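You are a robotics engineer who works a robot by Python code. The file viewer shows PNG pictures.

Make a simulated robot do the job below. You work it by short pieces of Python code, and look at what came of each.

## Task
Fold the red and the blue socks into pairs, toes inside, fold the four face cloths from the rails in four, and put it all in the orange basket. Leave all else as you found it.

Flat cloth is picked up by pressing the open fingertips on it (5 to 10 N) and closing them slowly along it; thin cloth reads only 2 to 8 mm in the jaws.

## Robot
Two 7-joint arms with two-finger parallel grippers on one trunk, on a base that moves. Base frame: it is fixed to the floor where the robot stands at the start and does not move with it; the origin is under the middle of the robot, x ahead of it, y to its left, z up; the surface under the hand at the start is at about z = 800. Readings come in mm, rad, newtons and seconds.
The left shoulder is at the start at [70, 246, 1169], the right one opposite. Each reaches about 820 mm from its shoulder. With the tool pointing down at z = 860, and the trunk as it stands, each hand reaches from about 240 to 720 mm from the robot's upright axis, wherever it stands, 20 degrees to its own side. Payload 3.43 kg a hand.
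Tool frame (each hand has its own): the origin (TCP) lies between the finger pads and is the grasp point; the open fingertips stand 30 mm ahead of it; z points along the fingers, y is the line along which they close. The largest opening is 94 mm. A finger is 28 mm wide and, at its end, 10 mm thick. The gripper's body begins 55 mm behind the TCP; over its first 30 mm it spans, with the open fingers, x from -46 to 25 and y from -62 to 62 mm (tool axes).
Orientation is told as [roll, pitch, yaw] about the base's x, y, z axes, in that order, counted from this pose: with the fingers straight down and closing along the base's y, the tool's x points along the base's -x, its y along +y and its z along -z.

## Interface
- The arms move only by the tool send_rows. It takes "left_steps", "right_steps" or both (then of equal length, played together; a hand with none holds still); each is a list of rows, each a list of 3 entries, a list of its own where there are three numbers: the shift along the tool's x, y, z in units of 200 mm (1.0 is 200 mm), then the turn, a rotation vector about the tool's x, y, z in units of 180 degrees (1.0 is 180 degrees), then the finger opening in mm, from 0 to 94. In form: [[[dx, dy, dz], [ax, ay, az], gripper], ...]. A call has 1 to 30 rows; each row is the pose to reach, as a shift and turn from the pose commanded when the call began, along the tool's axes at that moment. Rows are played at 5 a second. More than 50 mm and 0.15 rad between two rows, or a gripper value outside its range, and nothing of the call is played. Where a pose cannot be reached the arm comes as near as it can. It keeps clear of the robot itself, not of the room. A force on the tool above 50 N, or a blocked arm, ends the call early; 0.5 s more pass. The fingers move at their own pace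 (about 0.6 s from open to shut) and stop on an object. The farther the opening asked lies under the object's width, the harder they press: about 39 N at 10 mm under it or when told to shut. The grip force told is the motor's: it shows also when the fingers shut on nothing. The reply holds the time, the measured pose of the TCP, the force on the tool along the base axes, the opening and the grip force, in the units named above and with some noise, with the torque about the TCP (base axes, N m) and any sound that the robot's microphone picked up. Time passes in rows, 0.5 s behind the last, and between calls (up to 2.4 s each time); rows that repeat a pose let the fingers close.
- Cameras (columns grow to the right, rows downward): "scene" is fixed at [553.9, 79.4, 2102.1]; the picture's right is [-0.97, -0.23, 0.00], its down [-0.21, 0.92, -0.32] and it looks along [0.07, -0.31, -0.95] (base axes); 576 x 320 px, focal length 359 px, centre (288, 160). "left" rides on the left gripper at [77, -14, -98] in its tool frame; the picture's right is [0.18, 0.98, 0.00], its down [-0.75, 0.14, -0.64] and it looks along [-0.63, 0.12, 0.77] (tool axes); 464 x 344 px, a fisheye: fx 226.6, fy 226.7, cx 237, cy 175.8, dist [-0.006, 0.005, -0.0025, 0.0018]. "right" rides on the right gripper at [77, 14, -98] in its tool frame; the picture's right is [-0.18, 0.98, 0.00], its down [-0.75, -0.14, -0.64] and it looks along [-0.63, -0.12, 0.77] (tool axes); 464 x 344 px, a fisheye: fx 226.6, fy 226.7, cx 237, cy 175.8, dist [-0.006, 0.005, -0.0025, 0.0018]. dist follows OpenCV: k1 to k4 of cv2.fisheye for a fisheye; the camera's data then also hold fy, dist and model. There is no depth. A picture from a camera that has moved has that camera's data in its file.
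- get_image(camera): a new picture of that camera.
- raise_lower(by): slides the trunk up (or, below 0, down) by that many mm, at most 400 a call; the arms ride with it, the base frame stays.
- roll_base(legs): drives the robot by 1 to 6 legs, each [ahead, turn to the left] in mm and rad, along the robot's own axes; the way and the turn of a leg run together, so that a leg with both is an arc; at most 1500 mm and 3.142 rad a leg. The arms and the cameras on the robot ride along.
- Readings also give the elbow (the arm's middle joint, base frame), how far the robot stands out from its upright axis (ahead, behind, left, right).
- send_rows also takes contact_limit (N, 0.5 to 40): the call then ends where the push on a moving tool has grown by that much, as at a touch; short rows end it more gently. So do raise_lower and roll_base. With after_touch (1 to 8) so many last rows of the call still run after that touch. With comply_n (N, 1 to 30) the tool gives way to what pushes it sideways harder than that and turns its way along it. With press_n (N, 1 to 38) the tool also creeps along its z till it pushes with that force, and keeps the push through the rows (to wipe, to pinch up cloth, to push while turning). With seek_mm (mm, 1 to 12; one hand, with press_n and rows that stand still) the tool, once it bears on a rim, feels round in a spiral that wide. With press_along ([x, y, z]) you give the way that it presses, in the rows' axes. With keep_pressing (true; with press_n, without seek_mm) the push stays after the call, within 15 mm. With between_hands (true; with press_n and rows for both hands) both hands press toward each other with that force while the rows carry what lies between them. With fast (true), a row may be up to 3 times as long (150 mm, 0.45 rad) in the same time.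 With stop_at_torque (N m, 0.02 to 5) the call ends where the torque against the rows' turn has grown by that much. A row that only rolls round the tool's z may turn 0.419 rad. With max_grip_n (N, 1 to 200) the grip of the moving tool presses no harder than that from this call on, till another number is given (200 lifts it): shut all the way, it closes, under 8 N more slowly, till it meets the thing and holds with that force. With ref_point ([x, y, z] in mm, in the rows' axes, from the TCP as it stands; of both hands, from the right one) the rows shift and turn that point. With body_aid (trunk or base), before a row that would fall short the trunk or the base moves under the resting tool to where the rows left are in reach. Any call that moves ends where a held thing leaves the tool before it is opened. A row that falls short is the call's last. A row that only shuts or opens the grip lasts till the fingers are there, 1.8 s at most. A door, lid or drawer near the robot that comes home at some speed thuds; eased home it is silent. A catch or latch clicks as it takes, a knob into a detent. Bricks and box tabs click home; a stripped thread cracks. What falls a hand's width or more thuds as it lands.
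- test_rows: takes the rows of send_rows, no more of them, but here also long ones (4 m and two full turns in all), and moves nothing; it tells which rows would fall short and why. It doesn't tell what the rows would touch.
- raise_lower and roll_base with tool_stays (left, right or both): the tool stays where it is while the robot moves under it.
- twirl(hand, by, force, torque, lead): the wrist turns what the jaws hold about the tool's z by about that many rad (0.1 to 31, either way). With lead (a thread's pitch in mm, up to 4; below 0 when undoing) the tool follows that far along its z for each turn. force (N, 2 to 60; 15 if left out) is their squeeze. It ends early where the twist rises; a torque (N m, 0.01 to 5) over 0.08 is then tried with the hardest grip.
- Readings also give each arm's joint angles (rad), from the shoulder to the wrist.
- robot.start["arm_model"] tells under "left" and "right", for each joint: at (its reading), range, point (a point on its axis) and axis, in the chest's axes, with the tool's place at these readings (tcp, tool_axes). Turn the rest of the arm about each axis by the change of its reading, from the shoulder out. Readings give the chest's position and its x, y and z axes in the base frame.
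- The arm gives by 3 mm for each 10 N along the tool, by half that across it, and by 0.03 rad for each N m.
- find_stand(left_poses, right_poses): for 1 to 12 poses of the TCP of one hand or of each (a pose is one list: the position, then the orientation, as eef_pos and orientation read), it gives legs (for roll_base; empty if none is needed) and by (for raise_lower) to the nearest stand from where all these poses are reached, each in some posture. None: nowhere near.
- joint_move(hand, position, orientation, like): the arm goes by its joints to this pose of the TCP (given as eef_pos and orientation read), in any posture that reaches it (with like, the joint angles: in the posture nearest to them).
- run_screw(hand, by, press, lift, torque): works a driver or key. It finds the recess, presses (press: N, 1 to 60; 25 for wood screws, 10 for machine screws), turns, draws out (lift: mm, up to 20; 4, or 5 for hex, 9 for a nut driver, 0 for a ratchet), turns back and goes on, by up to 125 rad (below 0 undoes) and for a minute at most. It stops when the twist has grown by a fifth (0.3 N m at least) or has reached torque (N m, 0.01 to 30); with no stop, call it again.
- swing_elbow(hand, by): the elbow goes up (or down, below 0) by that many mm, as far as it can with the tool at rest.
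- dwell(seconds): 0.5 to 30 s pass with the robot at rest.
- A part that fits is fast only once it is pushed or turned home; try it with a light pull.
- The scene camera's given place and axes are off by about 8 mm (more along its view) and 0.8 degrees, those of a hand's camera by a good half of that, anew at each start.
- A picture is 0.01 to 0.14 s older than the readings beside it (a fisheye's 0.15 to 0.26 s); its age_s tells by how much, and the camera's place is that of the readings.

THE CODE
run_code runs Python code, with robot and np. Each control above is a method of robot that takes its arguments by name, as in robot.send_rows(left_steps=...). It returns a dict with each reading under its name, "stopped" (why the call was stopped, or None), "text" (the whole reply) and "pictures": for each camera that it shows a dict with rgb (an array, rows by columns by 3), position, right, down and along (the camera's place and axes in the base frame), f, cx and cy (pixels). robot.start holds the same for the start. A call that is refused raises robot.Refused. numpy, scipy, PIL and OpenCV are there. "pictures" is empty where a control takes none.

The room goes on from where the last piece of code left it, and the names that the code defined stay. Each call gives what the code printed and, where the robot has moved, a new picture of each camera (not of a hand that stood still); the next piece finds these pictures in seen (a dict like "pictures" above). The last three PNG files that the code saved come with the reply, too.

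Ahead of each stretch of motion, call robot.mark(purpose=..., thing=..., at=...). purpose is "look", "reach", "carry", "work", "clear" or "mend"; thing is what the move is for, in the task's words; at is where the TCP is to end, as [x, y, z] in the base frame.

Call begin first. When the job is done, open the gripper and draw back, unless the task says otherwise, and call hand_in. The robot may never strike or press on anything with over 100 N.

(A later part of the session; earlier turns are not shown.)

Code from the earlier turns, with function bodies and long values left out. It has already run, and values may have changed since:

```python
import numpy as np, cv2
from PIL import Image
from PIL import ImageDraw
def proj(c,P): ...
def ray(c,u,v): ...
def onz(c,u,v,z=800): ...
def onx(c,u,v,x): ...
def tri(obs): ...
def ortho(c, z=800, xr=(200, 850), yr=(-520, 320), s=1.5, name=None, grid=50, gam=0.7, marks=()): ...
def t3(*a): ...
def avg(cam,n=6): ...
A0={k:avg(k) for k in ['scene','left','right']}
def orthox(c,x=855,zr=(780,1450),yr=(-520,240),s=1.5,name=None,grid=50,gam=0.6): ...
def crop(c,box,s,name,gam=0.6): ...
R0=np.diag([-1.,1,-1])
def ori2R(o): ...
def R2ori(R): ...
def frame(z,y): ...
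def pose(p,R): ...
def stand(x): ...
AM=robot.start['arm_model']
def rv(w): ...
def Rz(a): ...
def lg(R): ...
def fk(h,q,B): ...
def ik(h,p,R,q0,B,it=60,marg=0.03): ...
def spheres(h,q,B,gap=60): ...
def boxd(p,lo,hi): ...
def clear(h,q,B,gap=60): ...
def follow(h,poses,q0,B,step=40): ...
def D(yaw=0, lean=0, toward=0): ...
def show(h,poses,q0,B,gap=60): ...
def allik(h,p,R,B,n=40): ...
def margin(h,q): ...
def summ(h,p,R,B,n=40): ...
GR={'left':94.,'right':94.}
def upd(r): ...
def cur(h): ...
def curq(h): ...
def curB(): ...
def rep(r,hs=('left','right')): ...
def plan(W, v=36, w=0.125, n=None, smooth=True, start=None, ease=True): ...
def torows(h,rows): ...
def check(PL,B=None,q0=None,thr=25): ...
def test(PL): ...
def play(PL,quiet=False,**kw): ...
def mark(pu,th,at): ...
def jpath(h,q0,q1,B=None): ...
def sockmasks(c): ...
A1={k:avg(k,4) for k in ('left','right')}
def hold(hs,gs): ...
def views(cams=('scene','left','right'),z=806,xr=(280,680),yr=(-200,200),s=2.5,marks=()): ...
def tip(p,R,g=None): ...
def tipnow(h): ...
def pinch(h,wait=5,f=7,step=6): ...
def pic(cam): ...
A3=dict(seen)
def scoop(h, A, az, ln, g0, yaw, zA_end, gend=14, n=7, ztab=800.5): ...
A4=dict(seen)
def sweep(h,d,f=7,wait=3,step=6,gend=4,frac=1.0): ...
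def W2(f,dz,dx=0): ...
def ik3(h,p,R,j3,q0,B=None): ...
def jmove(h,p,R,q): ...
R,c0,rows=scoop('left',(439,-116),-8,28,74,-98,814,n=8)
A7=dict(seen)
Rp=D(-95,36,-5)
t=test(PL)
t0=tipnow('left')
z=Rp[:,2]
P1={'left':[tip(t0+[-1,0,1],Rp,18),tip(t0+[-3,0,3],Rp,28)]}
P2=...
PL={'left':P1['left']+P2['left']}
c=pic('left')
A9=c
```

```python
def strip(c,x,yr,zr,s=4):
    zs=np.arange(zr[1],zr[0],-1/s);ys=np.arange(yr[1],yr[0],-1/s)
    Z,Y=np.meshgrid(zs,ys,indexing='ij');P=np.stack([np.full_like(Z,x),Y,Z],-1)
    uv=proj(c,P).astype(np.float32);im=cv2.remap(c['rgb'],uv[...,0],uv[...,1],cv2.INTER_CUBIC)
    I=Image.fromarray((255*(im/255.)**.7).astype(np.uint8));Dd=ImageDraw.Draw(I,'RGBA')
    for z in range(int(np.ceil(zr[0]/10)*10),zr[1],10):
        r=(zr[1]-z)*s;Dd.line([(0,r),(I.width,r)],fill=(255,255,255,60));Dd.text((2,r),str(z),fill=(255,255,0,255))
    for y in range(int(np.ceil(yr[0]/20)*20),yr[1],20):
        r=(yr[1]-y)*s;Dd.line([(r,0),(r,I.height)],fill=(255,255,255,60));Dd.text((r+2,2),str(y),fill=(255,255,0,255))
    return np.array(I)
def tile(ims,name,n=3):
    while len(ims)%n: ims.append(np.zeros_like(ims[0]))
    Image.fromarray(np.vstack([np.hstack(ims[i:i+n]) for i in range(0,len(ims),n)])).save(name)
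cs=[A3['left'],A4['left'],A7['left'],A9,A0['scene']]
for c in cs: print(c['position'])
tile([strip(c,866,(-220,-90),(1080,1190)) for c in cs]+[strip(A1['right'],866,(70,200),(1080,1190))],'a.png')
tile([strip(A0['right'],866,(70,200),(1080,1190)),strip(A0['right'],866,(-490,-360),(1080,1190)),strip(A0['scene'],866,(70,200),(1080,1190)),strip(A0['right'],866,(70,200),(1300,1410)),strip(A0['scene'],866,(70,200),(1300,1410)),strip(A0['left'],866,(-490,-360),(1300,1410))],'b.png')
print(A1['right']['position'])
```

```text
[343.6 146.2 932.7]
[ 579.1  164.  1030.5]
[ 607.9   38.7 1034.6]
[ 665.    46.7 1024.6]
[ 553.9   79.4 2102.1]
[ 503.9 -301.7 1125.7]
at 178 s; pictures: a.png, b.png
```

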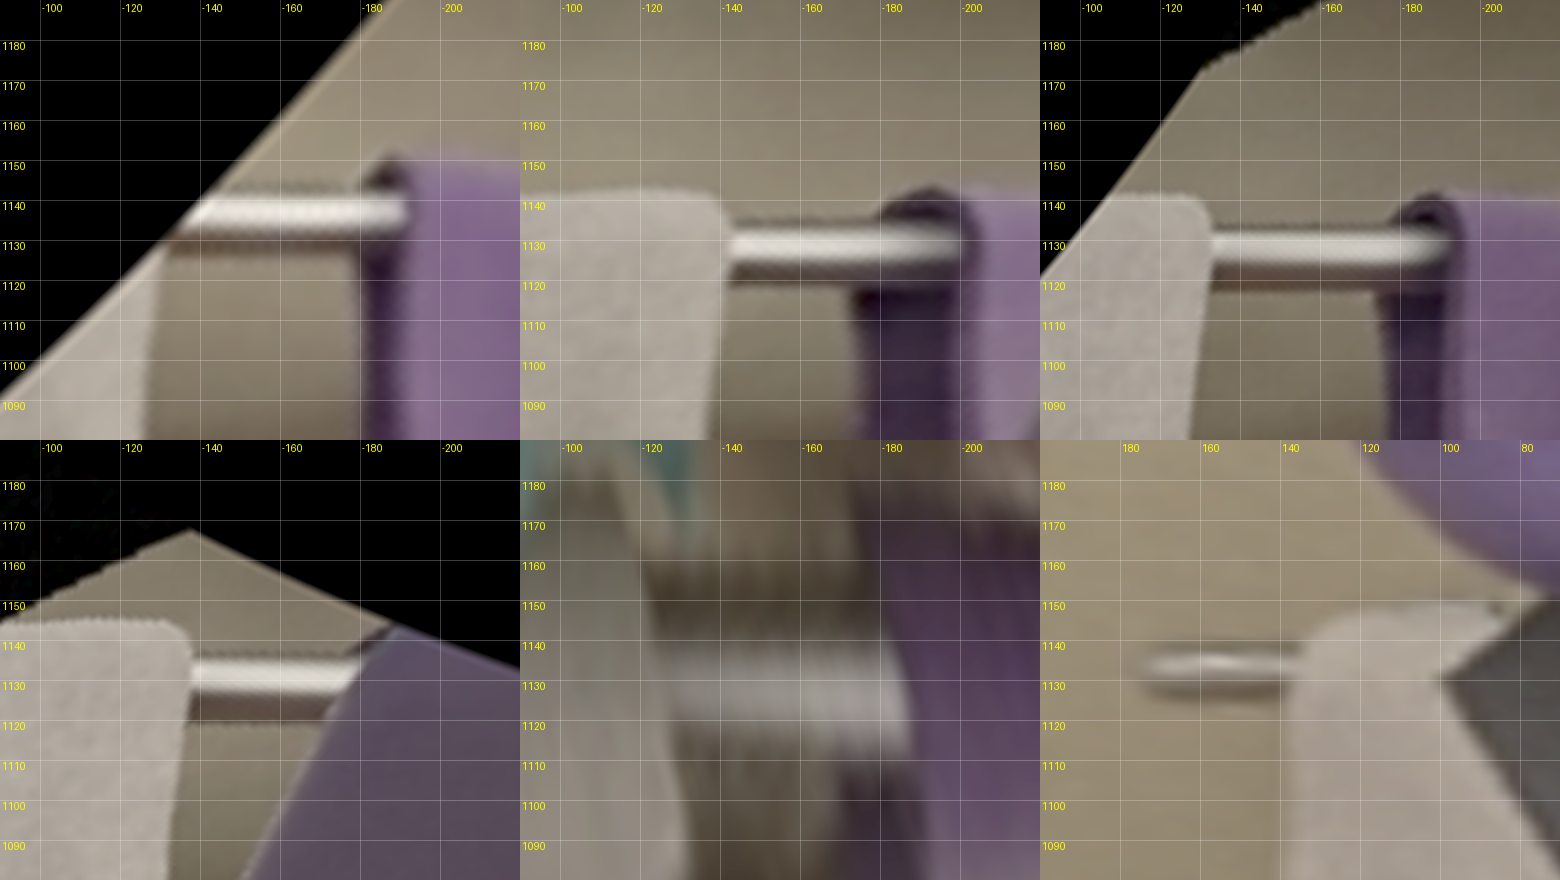

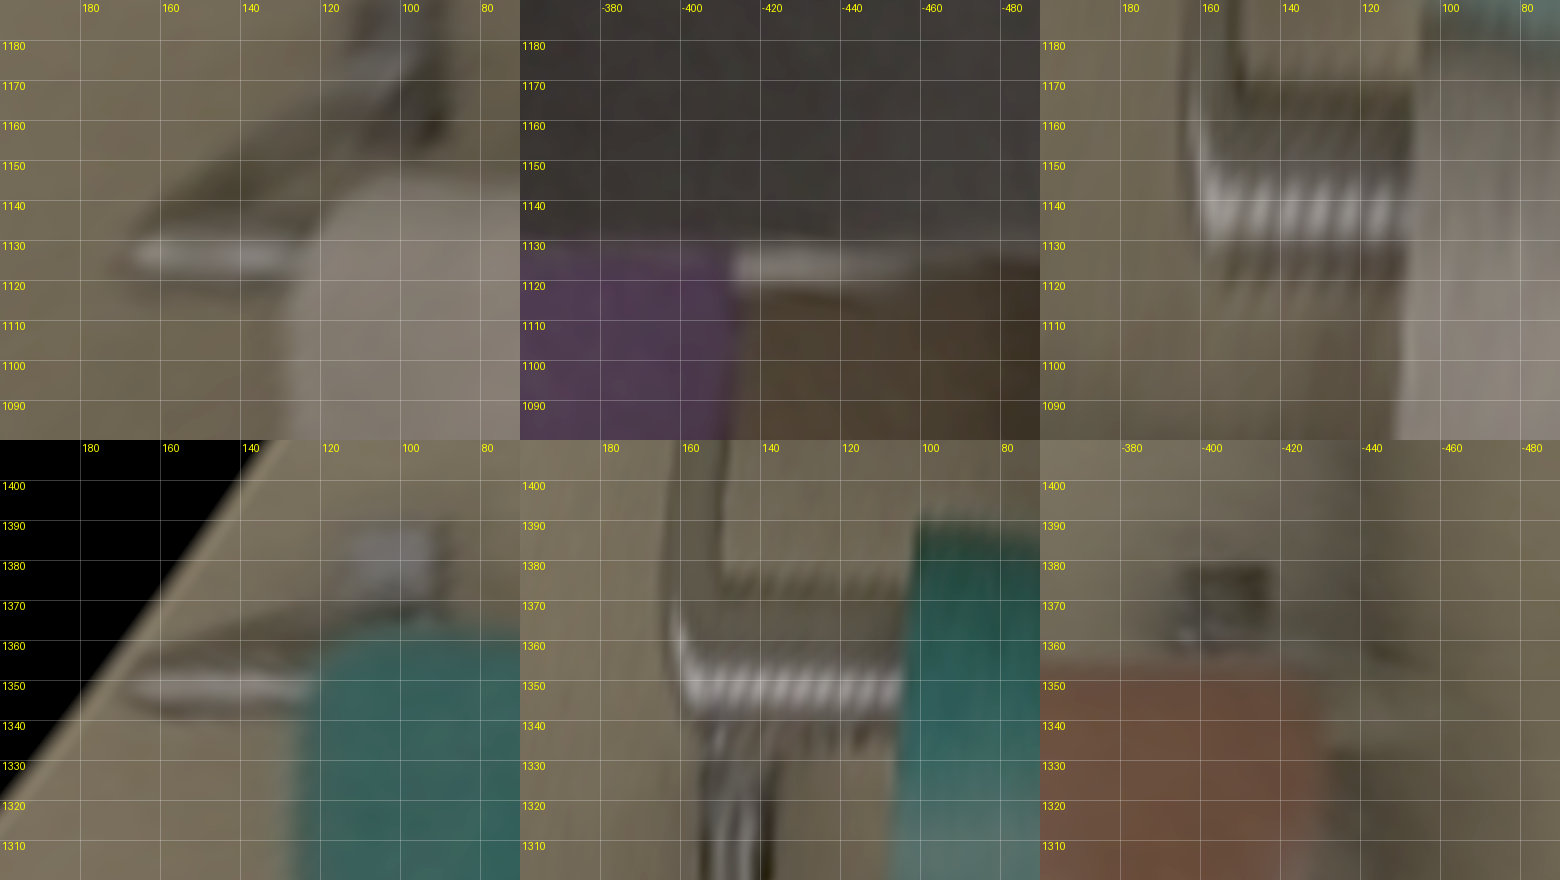

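```python
def railpose(y,z,ln,depth=14,yaw=-90,az=0):
    R=D(yaw,ln,az);return np.array([865,y,z])+R[:,2]*(depth-30),R
def best(h,p,R,B,j3s=(0,0.3,0.6,0.9,1.2,-0.3,-0.6)):
    for j3 in j3s:
        for s in ([2.2,0,0,1.2,0,-1.2,1.5],[2.0,0,0,1.2,-2,-1.,1.5]):
            q,e=ik3(h,p,R,j3,s,B)
            if e<2: return q
    return None
for nm,ys,z,Bs in [('brown',(-218,-395),1349,[(160,-85,-0.25),(180,-105,-0.2),(200,-125,-0.15)]),('teal',(82,-100),1349,[(150,-75,0.1),(175,-100,0.15),(200,-125,0.2)])]:
  for b in Bs:
    B=b+(1258,)
    for ln in (25,35,45):
        o=[]
        for h,y in zip(('left','right'),ys):
            p,R=railpose(y,z,ln);q=best(h,p,R,B)
            o.append(None if q is None else (q.round(2).tolist(),min(clear(h,q,B,50)[k][0] for k in('wallR','frame','wallB'))))
        print(nm,b,ln,o)
```

```text
brown (160, -85, -0.25) 25 [None, None]
brown (160, -85, -0.25) 35 [None, None]
brown (160, -85, -0.25) 45 [([2.41, -0.31, 0.3, 0.71, -0.18, -1.23, -0.42], 35), ([2.38, -0.15, -0.0, 0.74, 0.51, -1.0, 1.66], 34)]
brown (180, -105, -0.2) 25 [None, None]
brown (180, -105, -0.2) 35 [([2.31, -0.34, 0.3, 0.48, 0.08, -1.54, -0.46], 33), ([2.39, -0.13, -0.0, 0.7, 0.52, -1.27, 1.82], 33)]
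brown (180, -105, -0.2) 45 [([2.52, -0.34, 0.3, 0.87, -0.14, -1.15, -0.45], 35), ([2.56, -0.14, -0.0, 1.03, 0.48, -0.87, 1.61], 34)]
brown (200, -125, -0.15) 25 [None, ([2.38, -0.11, -0.0, 0.62, 0.57, -1.57, 1.98], 31)]
brown (200, -125, -0.15) 35 [([2.46, -0.35, 0.3, 0.7, 0.11, -1.41, -0.51], 33), ([2.58, -0.12, -0.0, 1.0, 0.47, -1.14, 1.78], 32)]
brown (200, -125, -0.15) 45 [([2.62, -0.37, 0.3, 0.99, -0.08, -1.07, -0.5], 35), ([2.7, -0.13, -0.0, 1.25, 0.45, -0.78, 1.6], 32)]
teal (150, -75, 0.1) 25 [None, None]
teal (150, -75, 0.1) 35 [([2.32, -0.26, -0.0, 0.54, 0.48, -1.36, -1.05], 33), ([2.44, -0.29, -0.0, 0.73, 0.39, -1.31, 2.29], 33)]
teal (150, -75, 0.1) 45 [([2.53, -0.29, -0.0, 0.94, 0.41, -0.91, -1.23], 35), ([2.6, -0.35, -0.0, 1.04, 0.27, -0.92, 2.2], 35)]
teal (175, -100, 0.15) 25 [None, ([2.38, -0.27, 0.0, 0.58, 0.53, -1.64, 2.44], 31)]
teal (175, -100, 0.15) 35 [([2.44, -0.28, -0.0, 0.74, 0.53, -1.26, -1.16], 33), ([2.59, -0.32, -0.0, 0.95, 0.39, -1.22, 2.3], 33)]
teal (175, -100, 0.15) 45 [([2.61, -0.31, -0.0, 1.06, 0.5, -0.86, -1.34], 35), ([2.68, -0.16, 0.3, 1.19, -0.23, -0.93, 2.52], 35)]
teal (200, -125, 0.2) 25 [([2.23, -0.26, 0.0, 0.34, 0.67, -1.73, -0.98], 32), ([2.55, -0.3, 0.0, 0.84, 0.52, -1.52, 2.43], 31)]
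teal (200, -125, 0.2) 35 [([2.54, -0.29, -0.0, 0.88, 0.58, -1.2, -1.26], 33), ([2.7, -0.36, -0.0, 1.11, 0.4, -1.17, 2.32], 33)]
teal (200, -125, 0.2) 45 [([2.68, -0.33, -0.0, 1.16, 0.59, -0.83, -1.46], 35), ([2.78, -0.17, 0.3, 1.32, -0.25, -0.92, 2.6], 35)]
at 178 s; pictures: none, as the robot has not moved
```

```python
def simdrive(legs,stay=('left','right'),dz=0):
    B=list(curB());Q={h:curq(h) for h in GR};T={h:cur(h) for h in GR};worst={}
    for a,t in legs:
        n=int(max(abs(a)/15,abs(t)/.04))+1
        for i in range(n):
            B[0]+=a/n*np.cos(B[2]+t/n/2);B[1]+=a/n*np.sin(B[2]+t/n/2);B[2]+=t/n
            for h in GR:
                e=0
                if h in stay: Q[h],e=ik(h,*T[h],Q[h],B)
                worst[h+' err']=(min(worst.get(h+' err',(0,))[0],-round(e)),)
                for k,c in clear(h,Q[h],B,GR[h]).items():
                    if c[0]<worst.get(h+' '+k,(60,))[0]: worst[h+' '+k]=c
    B[3]+=dz
    for h in GR: print(h,Q[h],fk(h,Q[h],B)[0].round(),'elb',fk(h,Q[h],B)[2][3].round())
    print(np.round(B,2),worst);return B,Q
B,Q=simdrive([[0,-0.075],[141,0],[0,0.335]],dz=31)
st={h:(fk(h,Q[h],B)[0],fk(h,Q[h],B)[1],GR[h]) for h in GR}
def rp(y,z,ln,depth,g,side=0): 
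    p,R=railpose(y,z,ln,depth);return (p+R[:,1]*side,R,g)
PL=plan({'left':[((690,-110,1120),D(-90,42),50),((700,-200,1370),D(-90,45),50),rp(-218,1349,45,-45,50),rp(-218,1349,45,18,50)],
 'right':[((640,-360,1150),D(-80,35),50),((700,-390,1370),D(-90,45),50),rp(-395,1349,45,-45,50),rp(-395,1349,45,18,50)]},start=st)
check(PL,B,Q,thr=50)
```

```text
left [ 1.95  0.69  0.8   2.02 -1.87 -1.17  0.54] [729. -30. 981.] elb [ 555.  241. 1326.]
right [ 2.73 -0.21  0.24  2.24 -0.16 -0.09  1.54] [ 590. -340. 1041.] elb [ 346. -319. 1504.]
[ 178.26 -101.69   -0.21 1257.5 ] {'left err': (0,), 'right err': (0,), 'right frame': (56, 'upper')}
left 19 rows err 0 q_end [ 2.16  0.    1.28  0.84 -1.14 -1.6  -0.06] elb [ 532.   47. 1411.] {'wallB': (32, 'finger'), 'rail2': (9, 'finger')}
right 19 rows err 0 q_end [ 2.38  0.25  0.75  0.99 -0.59 -1.01  2.14] elb [ 394. -452. 1449.] {'wallR': (-80, 'upper'), 'frame': (-98, 'upper'), 'wallB': (32, 'finger'), 'rail2': (9, 'finger')}
arm-arm (24, 16, 'wrist', 'cam')
at 178 s; pictures: none, as the robot has not moved
```

```python
def iks(h,p,R,q0,B):
    # like the robot: least joint motion, and easing away from joint ends
    q,e=ik(h,p,R,q0,B,marg=0.0);rg=AM[h]['range']
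    for i in range(6):
        g=np.maximum(0,0.2-(q-rg[:,0]))-np.maximum(0,0.2-(rg[:,1]-q));g[3]=0
        if not g.any(): break
        P,Q,pts,ax=fk(h,q,B);J=np.vstack([np.cross(ax,P-pts).T/300,ax.T]);n=np.linalg.svd(J)[2][-1]
        q,e=ik(h,p,R,q+n*(n@g)*0.25,B,marg=0.0)
    return q,e
def check(PL,B=None,q0=None,thr=25,trace=None):
    B=B or curB();Q={};ok=True
    for h,rows in PL.items():
        q=curq(h) if q0 is None else q0[h];best={};em=0;Q[h]=[];ey=0
        for i,(p,R,g) in enumerate(rows):
            q,e=iks(h,p,R,q,B);em=max(em,e);Q[h].append(q);el=fk(h,q,B)[2][3];ey=min(ey,el[1])
            if trace==h and i%2==0: print('   ',i,p.round(),q,el.round(),round(e))
            for k,c in clear(h,q,B,g).items():
                if k not in best or c[0]<best[k][0]: best[k]=c
        print(h,len(rows),'rows err %.0f'%em,'q_end',np.round(q,2),'elb',el.round(),'ymin',round(ey),{k:c for k,c in best.items() if c[0]<thr})
        if min(best[k][0] for k in('wallR','frame','wallB'))<5: ok=False
    n=len(next(iter(Q.values())));dm=(1e9,)
    for i in range(n):
        sp=[spheres(h,Q[h][i] if h in Q else (curq(h) if q0 is None else q0[h]),B,PL[h][i][2] if h in PL else GR[h]) for h in('left','right')]
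        a=np.array([s[0] for s in sp[0]]);b=np.array([s[0] for s in sp[1]])
        d=np.linalg.norm(a[:,None]-b[None],axis=2)-np.array([s[1] for s in sp[0]])[:,None]-np.array([s[1] for s in sp[1]])[None]
        j,k=np.unravel_index(d.argmin(),d.shape)
        if d.min()<dm[0]: dm=(round(d.min()),i,sp[0][j][2],sp[1][k][2])
    print('arm-arm',dm,'OK' if ok else 'WALL!')
    out={h:Q[h][-1] for h in Q};out['ok']=ok;return out
B=(178,-102,-0.21,1258)
Q0={'left':best('left',*railpose(-218,1349,43),B),'right':best('right',*railpose(-395,1349,43),B)};print(Q0)
st={'left':rp(-218,1349,43,14,0),'right':rp(-395,1349,43,14,0)}
def both(x,yc,z,ln,hw=88,g=0,az=0):
    u=np.array([-np.sin(np.radians(az)),np.cos(np.radians(az)),0]);c=np.array([x,yc,z],float)
    return tip(c+u*hw,D(-90+az,ln,az),g),tip(c-u*hw,D(-90+az,ln,az),g)
def P2h(ws): return {'left':[w[0] for w in ws],'right':[w[1] for w in ws]}
for yc,le in ((-190,35),(-230,35),(-150,35)):
    ws=[both(830,-306,1390,43),both(720,-290,1400,50),both(680,yc-40,1180,50),both(665,yc,975,40),both(505,yc,812,le)]
    PL=plan(P2h(ws),start=st);check(PL,B,Q0,thr=40,trace='right' if yc==-190 else None)
```

```text
{'left': array([ 2.48, -0.33,  0.3 ,  0.8 , -0.1 , -1.22, -0.46]), 'right': array([ 2.51, -0.14, -0.  ,  0.94,  0.49, -0.96,  1.65])}
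left 25 rows err 0 q_end [ 1.7  -0.25  0.56  2.12 -1.94 -1.48  1.79] elb [ 551.  -19. 1268.] ymin -22 {'rail2': (-12, 'finger')}
    0 [ 847. -395. 1373.] [ 2.54 -0.14  0.    0.95  0.49 -0.98  1.66] [ 386. -356. 1478.] 0
    2 [ 798. -393. 1414.] [ 2.75 -0.13  0.02  1.15  0.5  -0.98  1.64] [ 336. -350. 1513.] 0
    4 [ 716. -383. 1419.] [ 2.87  0.5   0.68  1.61 -0.69 -1.    2.37] [ 261. -497. 1505.] 0
    6 [ 685. -369. 1406.] [ 2.92  0.6   0.72  1.79 -0.84 -0.99  2.54] [ 239. -516. 1498.] 0
    8 [ 670. -350. 1338.] [ 2.89  0.65  0.72  2.01 -1.11 -0.91  2.77] [ 243. -530. 1488.] 0
    10 [ 661. -329. 1249.] [ 2.97  0.37  0.48  2.17 -1.37 -0.49  3.  ] [ 248. -462. 1525.] 8
    12 [ 655. -312. 1173.] [ 2.97 -0.08  0.34  2.26  0.49  0.2   1.09] [ 278. -340. 1537.] 0
    14 [ 652. -293. 1099.] [ 2.75 -0.12  0.39  2.23  0.44  0.38  1.07] [ 336. -340. 1512.] 0
    16 [ 649. -280. 1028.] [ 2.53 -0.18  0.39  2.16  0.38  0.5   1.08] [ 389. -335. 1474.] 0
    18 [ 637. -278.  968.] [ 2.34 -0.2   0.37  2.11  0.29  0.6   1.08] [ 427. -337. 1433.] 0
    20 [ 596. -278.  913.] [ 2.17 -0.21  0.35  2.14  0.17  0.79  1.09] [ 453. -339. 1393.] 0
    22 [ 533. -278.  864.] [ 1.98 -0.23  0.32  2.19  0.03  1.03  1.08] [ 473. -338. 1344.] 0
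    24 [ 488. -278.  837.] [ 1.84 -0.23  0.3   2.22 -0.05  1.21  1.03] [ 482. -341. 1305.] 0
right 25 rows err 31 q_end [ 1.84 -0.23  0.3   2.22 -0.05  1.21  1.03] elb [ 482. -341. 1305.] ymin -530 {'wallR': (-98, 'upper'), 'frame': (-116, 'upper'), 'rail2': (-12, 'finger')}
arm-arm (23, 3, 'wrist', 'cam') WALL!
left 25 rows err 0 q_end [ 1.66 -0.27  0.64  2.02 -1.86 -1.49  1.69] elb [ 547.  -26. 1259.] ymin -31 {'rail2': (-12, 'finger')}
right 25 rows err 26 q_end [ 1.86 -0.23  0.18  2.25 -0.18  1.19  1.16] elb [ 481. -345. 1311.] ymin -544 {'wallR': (-112, 'upper'), 'frame': (-130, 'upper'), 'rail2': (-12, 'finger')}
arm-arm (23, 4, 'wrist', 'cam') WALL!
left 26 rows err 0 q_end [ 1.68 -0.16  0.49  2.21 -2.04 -1.53  1.86] elb [ 564.    6. 1264.] ymin -11 {'rail2': (-13, 'finger')}
right 26 rows err 24 q_end [ 1.8  -0.23  0.42  2.18  0.06  1.24  0.9 ] elb [ 483. -339. 1295.] ymin -516 {'wallR': (-84, 'upper'), 'frame': (-102, 'upper'), 'rail2': (-13, 'finger')}
arm-arm (23, 4, 'wrist', 'cam') WALL!
at 178 s; pictures: none, as the robot has not moved
```

```python
PL=plan(P2h([both(835,-306,1382,43)]),start=st);Q1=check(PL,B,Q0)
for back,zc in ((130,1258),(130,1180),(100,1200)):
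    B2=(B[0]-back*np.cos(B[2]),B[1]-back*np.sin(B[2]),B[2],zc)
    st2={h:fk(h,Q1[h],B2)[:2]+(0,) for h in GR};print('---',np.round(B2,2),[st2[h][0].round() for h in GR])
    for yc,le in ((-170,35),):
        ws=[both(690,yc-50,1150,40),both(665,yc,975,35),both(505,yc,812,le)]
        PL=plan(P2h(ws),start=st2);Q2=check(PL,B2,Q1,thr=40,trace='right')
```

```text
left 4 rows err 0 q_end [ 2.61 -0.28  0.44  0.88 -0.16 -1.32 -0.37] elb [ 438.    1. 1481.] ymin -11 {'rail2': (-12, 'finger')}
right 4 rows err 0 q_end [ 2.68 -0.13  0.01  1.07  0.5  -1.01  1.66] elb [ 354. -352. 1502.] ymin -356 {'rail2': (-12, 'finger')}
arm-arm (23, 2, 'wrist', 'cam') OK
--- [  50.86  -74.9    -0.21 1258.  ] [array([ 687., -191., 1404.]), array([ 687., -367., 1404.])]
left 20 rows err 0 q_end [ 1.85 -0.23  0.41  1.91 -2.06 -1.    1.5 ] elb [ 424.   19. 1309.] ymin 0 {}
    0 [ 687. -364. 1393.] [ 2.69 -0.14  0.02  1.11  0.5  -0.97  1.65] [ 226. -323. 1503.] 0
    2 [ 683. -348. 1327.] [ 2.7  -0.18  0.04  1.31  0.48 -0.76  1.57] [ 224. -311. 1503.] 0
    4 [ 678. -331. 1259.] [ 2.67 -0.21  0.07  1.45  0.46 -0.57  1.5 ] [ 233. -301. 1496.] 0
    6 [ 672. -313. 1192.] [ 2.6  -0.24  0.11  1.55  0.43 -0.39  1.46] [ 248. -294. 1484.] 0
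    8 [ 666. -292. 1123.] [ 2.5  -0.29  0.14  1.58  0.39 -0.24  1.46] [ 271. -284. 1462.] 0
    10 [ 658. -268. 1054.] [ 2.37 -0.36  0.14  1.57  0.35 -0.13  1.49] [ 295. -270. 1430.] 0
    12 [ 646. -258.  992.] [ 2.24 -0.4   0.13  1.56  0.32 -0.03  1.5 ] [ 314. -264. 1399.] 0
    14 [ 615. -258.  937.] [ 2.14 -0.39  0.14  1.62  0.29  0.16  1.4 ] [ 327. -270. 1377.] 0
    16 [ 563. -258.  887.] [ 2.04 -0.33  0.19  1.74  0.25  0.41  1.26] [ 338. -286. 1356.] 0
    18 [ 500. -258.  843.] [ 1.93 -0.27  0.23  1.87  0.14  0.68  1.15] [ 349. -305. 1329.] 0
right 20 rows err 0 q_end [ 1.91 -0.25  0.24  1.89  0.12  0.73  1.12] elb [ 351. -311. 1323.] ymin -323 {}
arm-arm (23, 0, 'wrist', 'cam') OK
--- [  50.86  -74.9    -0.21 1180.  ] [array([ 687., -191., 1326.]), array([ 687., -367., 1326.])]
left 18 rows err 0 q_end [ 2.16 -0.24  0.48  2.1  -1.95 -0.89  1.43] elb [ 395.   20. 1312.] ymin 0 {}
    0 [ 686. -362. 1315.] [ 2.69 -0.14  0.02  1.11  0.5  -0.97  1.65] [ 225. -322. 1425.] 0
    2 [ 680. -337. 1254.] [ 2.71 -0.2   0.05  1.31  0.49 -0.78  1.59] [ 221. -304. 1426.] 0
    4 [ 673. -313. 1189.] [ 2.7  -0.24  0.09  1.46  0.46 -0.6   1.56] [ 226. -291. 1421.] 0
    6 [ 665. -289. 1121.] [ 2.64 -0.29  0.14  1.55  0.4  -0.45  1.57] [ 241. -280. 1408.] 0
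    8 [ 658. -266. 1053.] [ 2.54 -0.34  0.17  1.58  0.34 -0.31  1.6 ] [ 263. -269. 1388.] 0
    10 [ 645. -258.  991.] [ 2.44 -0.37  0.17  1.62  0.27 -0.19  1.62] [ 282. -265. 1366.] 0
    12 [ 614. -258.  936.] [ 2.37 -0.37  0.19  1.73  0.22  0.02  1.57] [ 293. -265. 1352.] 0
    14 [ 562. -258.  886.] [ 2.32 -0.37  0.23  1.89  0.2   0.27  1.46] [ 302. -268. 1341.] 0
    16 [ 500. -258.  843.] [ 2.23 -0.32  0.27  2.05  0.17  0.55  1.31] [ 316. -283. 1325.] 0
right 18 rows err 0 q_end [ 2.21 -0.29  0.29  2.07  0.17  0.61  1.25] elb [ 320. -291. 1321.] ymin -322 {}
arm-arm (23, 0, 'wrist', 'cam') OK
--- [  80.2   -81.15   -0.21 1200.  ] [array([ 717., -197., 1346.]), array([ 717., -373., 1346.])]
left 19 rows err 0 q_end [ 2.07 -0.24  0.5   2.13 -1.98 -1.02  1.55] elb [ 434.   11. 1310.] ymin 0 {}
    0 [ 713. -369. 1336.] [ 2.7  -0.14  0.02  1.12  0.5  -0.97  1.65] [ 252. -328. 1446.] 0
    2 [ 695. -345. 1277.] [ 2.77 -0.19  0.06  1.38  0.49 -0.76  1.57] [ 237. -310. 1454.] 0
    4 [ 679. -322. 1214.] [ 2.79 -0.23  0.11  1.57  0.46 -0.57  1.52] [ 234. -296. 1454.] 0
    6 [ 667. -300. 1150.] [ 2.74 -0.26  0.16  1.68  0.43 -0.4   1.51] [ 246. -287. 1445.] 0
    8 [ 660. -275. 1082.] [ 2.64 -0.32  0.2   1.72  0.38 -0.25  1.53] [ 270. -274. 1426.] 0
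    10 [ 652. -259. 1017.] [ 2.52 -0.37  0.21  1.73  0.34 -0.13  1.55] [ 296. -264. 1401.] 0
    12 [ 631. -258.  961.] [ 2.42 -0.38  0.22  1.78  0.29  0.03  1.51] [ 315. -266. 1380.] 0
    14 [ 589. -258.  909.] [ 2.33 -0.36  0.25  1.9   0.27  0.27  1.39] [ 329. -273. 1364.] 0
    16 [ 530. -258.  863.] [ 2.22 -0.31  0.29  2.04  0.22  0.55  1.25] [ 346. -291. 1344.] 0
    18 [ 488. -258.  837.] [ 2.13 -0.26  0.32  2.12  0.16  0.76  1.16] [ 359. -307. 1324.] 0
right 19 rows err 0 q_end [ 2.13 -0.26  0.32  2.12  0.16  0.76  1.16] elb [ 359. -307. 1324.] ymin -328 {}
arm-arm (23, 0, 'wrist', 'cam') OK
at 178 s; pictures: none, as the robot has not moved
```

```python
mark('reach','brown face cloth',(850,-306,1365))
r=rep(robot.roll_base(legs=[[0,-0.075],[141,0]],tool_stays='both'))
```

```text
t 180.2 stopped None B [  89.9   -48.3    -0.54 1227.7 ]
  left [729.0, -30.0, 949.8] [0.562, 0.0, -1.572] F [-0.4, -1.1, 0.4] gap 39.4 gf 0.1 q [2.032, 1.007, 0.675, 1.946, -1.854, -1.176, 0.464] elb [537.0, 244.0, 1283.0]
  right [590.6, -339.9, 1010.1] [0.333, -0.19, -1.25] F [-1.2, -0.7, -0.5] gap 30.7 gf 0.0 q [2.332, -0.304, 0.374, 1.485, -0.129, -0.506, 1.477] elb [259.0, -324.0, 1396.0]
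  > cut short: leg 2
at 180 s; pictures: scene
```

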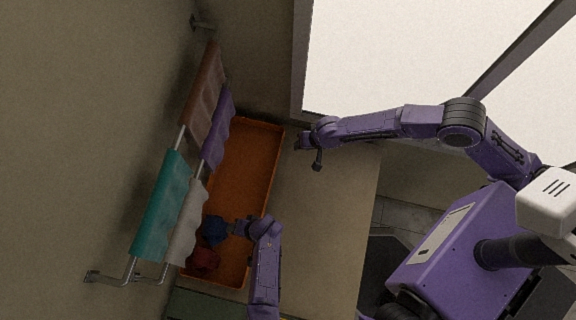

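```python
print(r['text'])
def stand(x):
    if x['legs'] is None: return None
    B=curB();p=np.array(B[:2]);h=B[2]
    for d,t in x['legs']:
        p=p+d*np.array([np.cos(h),np.sin(h)]);h+=t
    return p.round().tolist(),round(h,2),x['by']
for ln in (35,43,50):
    print(ln,stand(robot.find_stand(left_poses=[pose(*railpose(-218,1349,ln))],right_poses=[pose(*railpose(-395,1349,ln))])),stand(robot.find_stand(left_poses=[pose(*railpose(82,1349,ln))],right_poses=[pose(*railpose(-100,1349,ln))])))
for p in [(760,100,840),(800,100,840),(850,100,840),(900,100,840),(800,-100,840),(850,-100,840),(900,-100,840),(800,-300,840),(850,-300,840)]:
    print(p,stand(robot.find_stand(left_poses=[pose(p,R0)])),stand(robot.find_stand(right_poses=[pose(p,R0)])))
```

```text
time: 180.2
left_eef_pos: [729.0, -30.0, 949.8]
left_orientation: [0.562, 0.0, -1.572]
left_contact_force: [-0.4, -1.1, 0.4]
left_wrist_torque: [0.16, -0.01, 0.11]
left_finger_gap: 39.4
left_grasp_force: 0.1
left_joint angles: [2.032, 1.007, 0.675, 1.946, -1.854, -1.176, 0.464]
left_elbow: [537.0, 244.0, 1283.0]
right_eef_pos: [590.6, -339.9, 1010.1]
right_orientation: [0.333, -0.19, -1.25]
right_contact_force: [-1.2, -0.7, -0.5]
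right_wrist_torque: [0.08, -0.16, -0.01]
right_finger_gap: 30.7
right_grasp_force: 0.0
right_joint angles: [2.332, -0.304, 0.374, 1.485, -0.129, -0.506, 1.477]
right_elbow: [259.0, -324.0, 1396.0]
trunk travel left (down, up): [-808.0, 32.0]
robot x, y, heading: [89.8, -47.4, -0.543]
stands out: [610.0, 270.0, 560.0, 310.0]
chest position: [89.9, -48.3, 1227.7]
chest axes: [[0.8571, -0.5152, 0.0002], [0.5152, 0.8571, -0.0001], [-0.0001, 0.0002, 1.0]]
cut short: leg 2
35 None None
43 None ([218.0, -126.0], np.float64(-0.02), 0.0)
50 ([218.0, -126.0], np.float64(-0.02), 0.0) ([218.0, -126.0], np.float64(-0.02), 0.0)
(760, 100, 840) ([90.0, -48.0], np.float64(-0.54), -100.0) ([90.0, -48.0], np.float64(1.03), -100.0)
(800, 100, 840) ([218.0, -126.0], np.float64(-0.54), 0.0) ([154.0, -87.0], np.float64(1.03), -100.0)
(850, 100, 840) ([218.0, -126.0], np.float64(-0.54), 0.0) ([154.0, -87.0], np.float64(1.03), -200.0)
(900, 100, 840) ([218.0, -126.0], np.float64(-0.54), -200.0) ([154.0, -87.0], np.float64(1.03), -200.0)
(800, -100, 840) ([218.0, -126.0], np.float64(-0.54), 0.0) ([218.0, -126.0], np.float64(0.51), 0.0)
(850, -100, 840) ([218.0, -126.0], np.float64(-0.54), -100.0) ([218.0, -126.0], np.float64(0.51), -100.0)
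(900, -100, 840) ([218.0, -126.0], np.float64(-0.8), 0.0) ([154.0, -87.0], np.float64(1.03), -200.0)
(800, -300, 840) ([218.0, -126.0], np.float64(-0.8), 0.0) ([154.0, -87.0], np.float64(0.51), 0.0)
(850, -300, 840) ([218.0, -126.0], np.float64(-0.8), -200.0) ([218.0, -126.0], np.float64(0.51), 0.0)
at 180 s; pictures: scene
```

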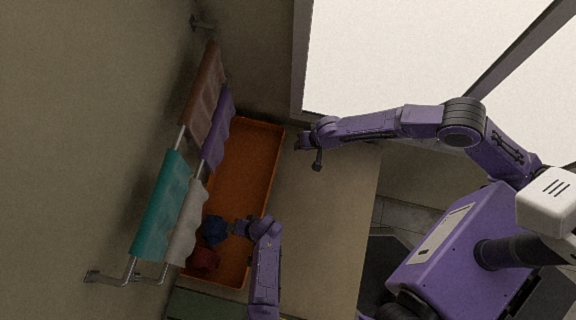

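```python
simdrive([[106,0]],stay=('left',))
mark('reach','brown face cloth',(850,-306,1365))
r=rep(robot.roll_base(legs=[[106,0]],tool_stays='left'))
simdrive([[0,-0.21-curB()[2]]])
```

```text
left [ 2.17  1.35  0.53  2.33 -2.01 -1.41  0.57] [729. -30. 950.] elb [ 578.  272. 1250.]
right [ 2.33 -0.3   0.37  1.49 -0.13 -0.51  1.48] [ 682. -394. 1010.] elb [ 350. -378. 1396.]
[ 180.75 -102.91   -0.54 1227.7 ] {'left err': (0,), 'right err': (0,), 'right frame': (21, 'body'), 'right wallR': (39, 'body')}
t 185.1 stopped stopped in leg 1: the robot was blocked (the scanner: something stands in the base's way); the commanded pose is now the measured one B [ 146.7   -82.4    -0.54 1227.8 ]
  left [728.3, -29.8, 949.7] [0.56, 0.0, -1.572] F [-0.2, -0.1, 0.4] gap 39.4 gf 0.0 q [2.136, 1.197, 0.571, 2.197, -1.953, -1.304, 0.56] elb [568.0, 259.0, 1271.0]
  right [647.3, -374.2, 1009.8] [0.333, -0.19, -1.25] F [-1.2, -0.5, -0.3] gap 30.7 gf 0.0 q [2.307, -0.248, 0.424, 1.485, -0.291, -0.525, 1.595] elb [314.0, -374.0, 1394.0]
  > stops so far: 1
  > stopped in leg 1: the robot was blocked (the scanner: something stands in the base's way); the commanded pose is now the measured one
left [ 1.91  0.6   0.83  1.88 -1.81 -1.12  0.47] [728. -30. 950.] elb [ 535.  236. 1294.]
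right [ 2.5  -0.04  0.15  1.88 -0.34 -0.3   1.6 ] [ 647. -374. 1010.] elb [ 360. -364. 1442.]
[ 146.7   -82.4    -0.21 1227.8 ] {'left err': (0,), 'right err': (0,), 'right wallR': (59, 'upper'), 'right frame': (41, 'upper')}
at 185 s; pictures: scene, right
```

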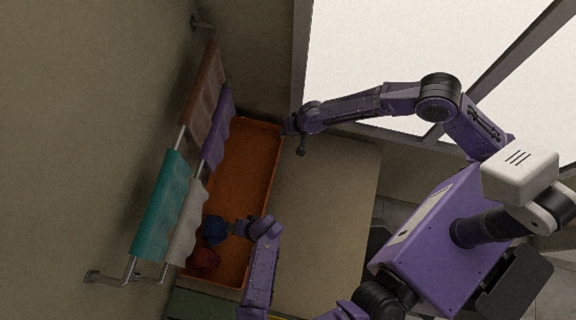

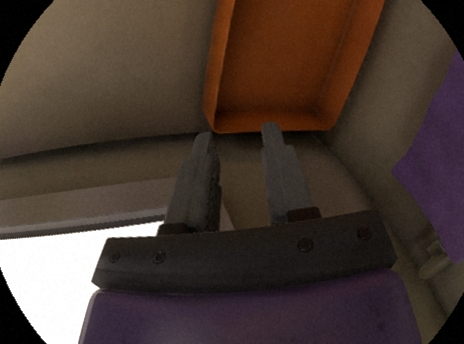

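```python
for hd in (-0.2,-0.25,-0.3,-0.35):
    B=(146.7,-82.4,hd,1258)
    for ln in (45,50):
        o=[best(h,*railpose(y,1349,ln,20),B) for h,y in (('left',-218),('right',-395))]
        print(hd,ln,o)
for hd in (0.05,0.12):
    B=(146.7,-82.4,hd,1258)
    for ln in (40,45):
        o=[best(h,*railpose(y,1349,ln,20),B) for h,y in (('left',82),('right',-100))]
        print(hd,ln,o)
for hd,zc in ((-0.25,1258),(-0.25,1170)):
    B=(146.7,-82.4,hd,zc)
    for ln in (25,35,45):
        o=[best(h,*railpose(y,1129,ln,20),B) for h,y in (('left',-215),('right',-392))]
        print('low',zc,ln,o)
```

```text
-0.2 45 [None, array([ 2.34, -0.1 , -0.  ,  0.7 ,  0.45, -1.01,  1.67])]
-0.2 50 [array([ 2.25, -0.29,  0.6 ,  0.55, -0.59, -1.27, -0.33]), array([ 2.42, -0.1 , -0.  ,  0.87,  0.45, -0.8 ,  1.56])]
-0.25 45 [array([ 2.28, -0.32,  0.3 ,  0.52, -0.18, -1.31, -0.44]), array([ 2.24, -0.15,  0.  ,  0.52,  0.49, -1.1 ,  1.72])]
-0.25 50 [array([ 2.38, -0.32,  0.3 ,  0.72, -0.31, -1.13, -0.39]), array([ 2.35, -0.15, -0.  ,  0.75,  0.49, -0.86,  1.59])]
-0.3 45 [array([ 2.39, -0.37,  0.  ,  0.7 ,  0.12, -1.19, -0.54]), None]
-0.3 50 [array([ 2.44, -0.25,  0.3 ,  0.85, -0.37, -1.09, -0.36]), array([ 2.26, -0.2 ,  0.  ,  0.59,  0.52, -0.93,  1.63])]
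-0.35 45 [array([ 2.46, -0.33, -0.  ,  0.83,  0.08, -1.12, -0.54]), None]
-0.35 50 [array([ 2.52, -0.36,  0.  ,  0.96, -0.03, -0.97, -0.52]), array([ 2.1 , -0.24, -0.  ,  0.29,  0.53, -1.09,  1.72])]
0.05 40 [array([ 2.48, -0.21, -0.  ,  0.86,  0.38, -1.06, -1.17]), array([ 2.41, -0.36, -0.  ,  0.7 ,  0.35, -1.19,  2.28])]
0.05 45 [array([ 2.55, -0.23, -0.  ,  1.01,  0.34, -0.87, -1.24]), array([ 2.48, -0.24,  0.3 ,  0.87, -0.13, -1.02,  2.42])]
0.12 40 [array([ 2.38, -0.27, -0.  ,  0.68,  0.44, -1.15, -1.15]), array([ 2.51, -0.31, -0.  ,  0.88,  0.3 , -1.1 ,  2.26])]
0.12 45 [array([ 2.47, -0.29, -0.  ,  0.86,  0.41, -0.93, -1.23]), array([ 2.58, -0.33, -0.  ,  1.01,  0.23, -0.93,  2.23])]
low 1258 25 [array([ 1.94, -0.37,  0.  ,  0.49,  0.22, -1.26, -0.56]), None]
low 1258 35 [array([ 2.11, -0.29,  0.3 ,  0.85, -0.4 , -0.95, -0.35]), array([ 2.05, -0.17, -0.  ,  0.78,  0.4 , -0.77,  1.59])]
low 1258 45 [array([ 2.18, -0.31,  0.3 ,  1.04, -0.75, -0.76, -0.09]), array([ 2.15, -0.18,  0.  ,  1.03,  0.51, -0.41,  1.29])]
low 1170 25 [None, None]
low 1170 35 [array([ 2.19, -0.29,  0.3 ,  0.72, -0.21, -1.16, -0.43]), array([ 2.12, -0.17, -0.  ,  0.63,  0.45, -1.02,  1.69])]
low 1170 45 [array([ 2.31, -0.3 ,  0.3 ,  0.97, -0.49, -0.89, -0.27]), array([ 2.27, -0.18, -0.  ,  0.96,  0.48, -0.62,  1.45])]
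at 185 s; pictures: none, as the robot has not moved
```

```python
mark('reach','brown face cloth',(850,-306,1365))
r=rep(robot.roll_base(legs=[[0,-0.26-curB()[2]]],tool_stays='both'))
if not r['stopped']:
    r=rep(robot.raise_lower(by=29))
    pR,RR=railpose(-395,1349,47,-55)
    q1,e=ik3('right',pR,RR,-0.05,[2.5,-.1,0,1.,.5,-1.,1.6]);print(q1,e,fk('right',q1,curB())[2][3]);jpath('right',curq('right'),q1)
    pL,RL=railpose(-218,1349,47,-55)
    q2,e=ik3('left',pL,RL,0.3,[2.5,-.1,0,1.,-.2,-1.,-.4]);print(q2,e);jpath('left',curq('left'),q2)
    PL=plan({'left':[((715,-110,1120),D(-90,42),50),((730,-200,1340),D(-90,47),50),(pL,RL,50)]});check(PL);test(PL)
```

```text
t 188.4 stopped None B [ 146.7   -82.4    -0.26 1228.5 ]
  left [728.5, -28.4, 949.4] [0.562, 0.002, -1.573] F [-0.5, 0.7, -0.2] gap 39.4 gf 0.0 q [1.946, 0.672, 0.785, 1.932, -1.834, -1.134, 0.501] elb [542.0, 237.0, 1297.0]
  right [648.1, -373.2, 1009.4] [0.333, -0.187, -1.248] F [-0.8, -0.6, -0.2] gap 30.7 gf 0.0 q [2.468, -0.073, 0.195, 1.826, -0.291, -0.323, 1.564] elb [354.0, -364.0, 1436.0]
  > stops so far: 1
t 189.5 stopped None B [ 147.2   -82.5    -0.26 1257.2 ]
  left [728.7, -28.9, 977.8] [0.56, 0.002, -1.573] F [-0.6, 0.4, -0.5] gap 39.4 gf 0.1 q [1.948, 0.67, 0.782, 1.932, -1.836, -1.131, 0.504] elb [542.0, 237.0, 1326.0]
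  right [648.3, -373.8, 1038.3] [0.332, -0.187, -1.248] F [-1.2, -1.0, -0.3] gap 30.7 gf 0.0 q [2.47, -0.073, 0.195, 1.827, -0.288, -0.325, 1.562] elb [354.0, -364.0, 1465.0]
  > stops so far: 1
[ 2.57 -0.17 -0.05  0.92  0.63 -0.99  1.58] 0.0035351117905499376 [ 337.89 -336.91 1481.17]
[ 648. -373. 1039.] [ 675. -388. 1066.] [ 700. -399. 1097.] [ 723. -409. 1129.] [ 743. -416. 1164.] [ 760. -420. 1201.] [ 775. -421. 1240.] [ 787. -419. 1280.] [ 795. -414. 1322.] [ 801. -406. 1364.] [ 803. -395. 1407.] {'wallR': (29, 'body'), 'frame': (11, 'body'), 'rail2': (19, 'finger')}
[ 2.58 -0.33  0.3   0.84 -0.12 -1.25 -0.4 ] 0.007076569645222912
[729. -28. 978.] [754. -25. 993.] [ 778.  -24. 1017.] [ 801.  -28. 1048.] [ 820.  -37. 1086.] [ 835.  -52. 1130.] [ 845.  -73. 1180.] [ 849. -101. 1234.] [ 844. -134. 1291.] [ 829. -173. 1349.] [ 803. -218. 1407.] {'wallB': (43, 'finger'), 'rail1': (-8, 'finger'), 'rail2': (-10, 'finger')}
left 16 rows err 0 q_end [ 2.26  0.    1.26  0.84 -1.07 -1.69 -0.02] elb [ 493.   52. 1434.] ymin 0 {}
arm-arm (96, 6, 'body', 'cam') OK
test: every row is in reach
at 190 s; pictures: scene, right, left
```

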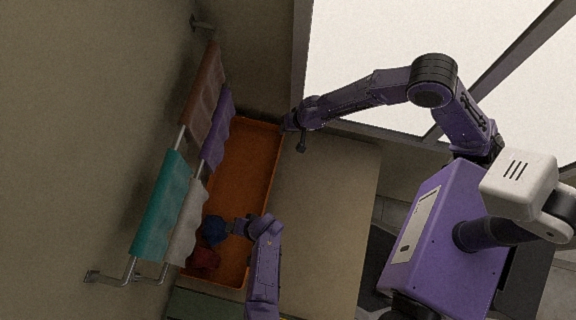

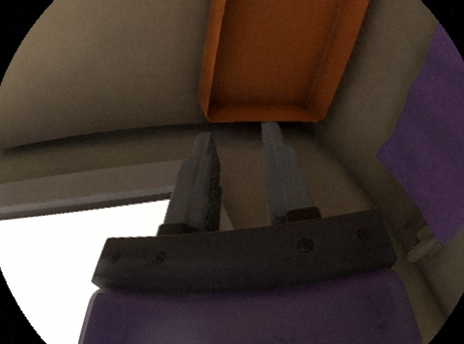

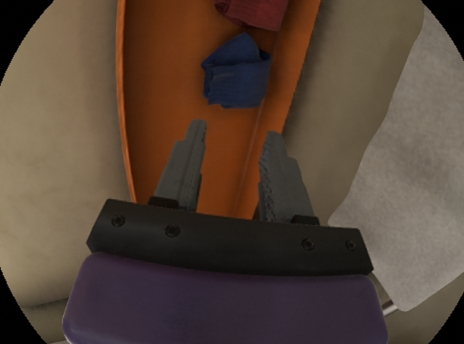

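```python
pL,RL=railpose(-218,1349,47,-55);pR,RR=railpose(-393,1349,47,-55)
PL=plan({'left':[((735,-110,1130),D(-90,38),50),((762,-200,1345),D(-90,46),50),(pL,RL,50)],'right':[((735,-375,1140),D(-84,34),50),((762,-390,1350),D(-90,46),50),(pR,RR,50)]},v=32)
qe=check(PL,thr=45,trace='right');t=test(PL)
```

```text
left 17 rows err 0 q_end [ 2.27 -0.    1.24  0.84 -1.05 -1.67 -0.02] elb [ 491.   52. 1436.] ymin 0 {'rail2': (38, 'finger')}
    0 [ 655. -374. 1043.] [ 2.47 -0.07  0.2   1.81 -0.28 -0.33  1.57] [ 355. -366. 1464.] 0
    2 [ 693. -374. 1075.] [ 2.46 -0.03  0.22  1.7  -0.23 -0.37  1.6 ] [ 354. -375. 1464.] 0
    4 [ 723. -375. 1113.] [ 2.47 -0.01  0.24  1.61 -0.19 -0.39  1.64] [ 350. -381. 1467.] 0
    6 [ 739. -376. 1157.] [ 2.53  0.01  0.25  1.58 -0.15 -0.41  1.68] [ 337. -383. 1477.] 0
    8 [ 746. -379. 1211.] [ 2.6   0.04  0.26  1.55 -0.12 -0.48  1.71] [ 319. -386. 1491.] 0
    10 [ 750. -384. 1271.] [ 2.67  0.06  0.28  1.49 -0.08 -0.57  1.73] [ 301. -389. 1502.] 0
    12 [ 757. -389. 1329.] [ 2.71  0.08  0.29  1.39 -0.05 -0.66  1.76] [ 291. -390. 1508.] 0
    14 [ 778. -392. 1379.] [ 2.65  0.06  0.32  1.18  0.   -0.82  1.8 ] [ 304. -388. 1500.] 0
    16 [ 803. -393. 1407.] [ 2.54  0.03  0.34  0.92  0.05 -0.97  1.82] [ 333. -385. 1480.] 0
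right 17 rows err 0 q_end [ 2.54  0.03  0.34  0.92  0.05 -0.97  1.82] elb [ 333. -385. 1480.] ymin -390 {'wallR': (42, 'upper'), 'frame': (24, 'upper'), 'rail2': (39, 'finger')}
arm-arm (22, 16, 'wrist', 'cam') OK
test: every row is in reach
at 190 s; pictures: scene
```

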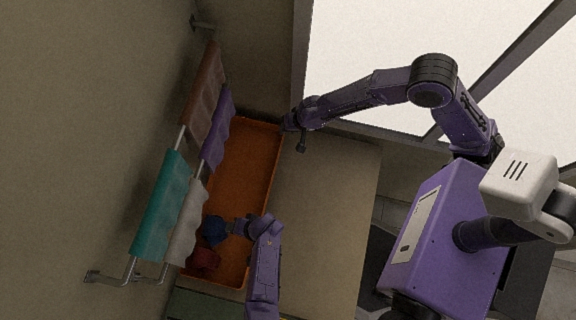

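```python
mark('reach','brown face cloth',(850,-306,1365));play(PL)
B1={k:pic(k) for k in GR}
for k,n in zip(GR,'ab'): crop(B1[k],(60,0,420,260),3,n+'.png')
```

```text
t 193.6 stopped None B [ 146.3   -82.2    -0.26 1257.5 ]
  left [801.9, -217.6, 1407.8] [0.822, 0.004, -1.569] F [-0.6, 0.1, -0.3] gap 49.3 gf 0.0 q [2.281, -0.009, 1.211, 0.833, -1.026, -1.66, -0.03] elb [488.0, 50.0, 1438.0]
  right [801.3, -392.2, 1407.2] [0.817, 0.004, -1.567] F [-2.4, -1.8, 0.4] gap 48.7 gf 0.0 q [2.545, 0.023, 0.326, 0.922, 0.079, -0.974, 1.806] elb [332.0, -383.0, 1481.0]
  > left joints allow a turn about the tool's z of: [2.967, -3.316]
  > right joints allow a turn about the tool's z of: [1.396, -5.236]
  > stops so far: 1
at 194 s; pictures: scene, right, left, a.png, b.png
```

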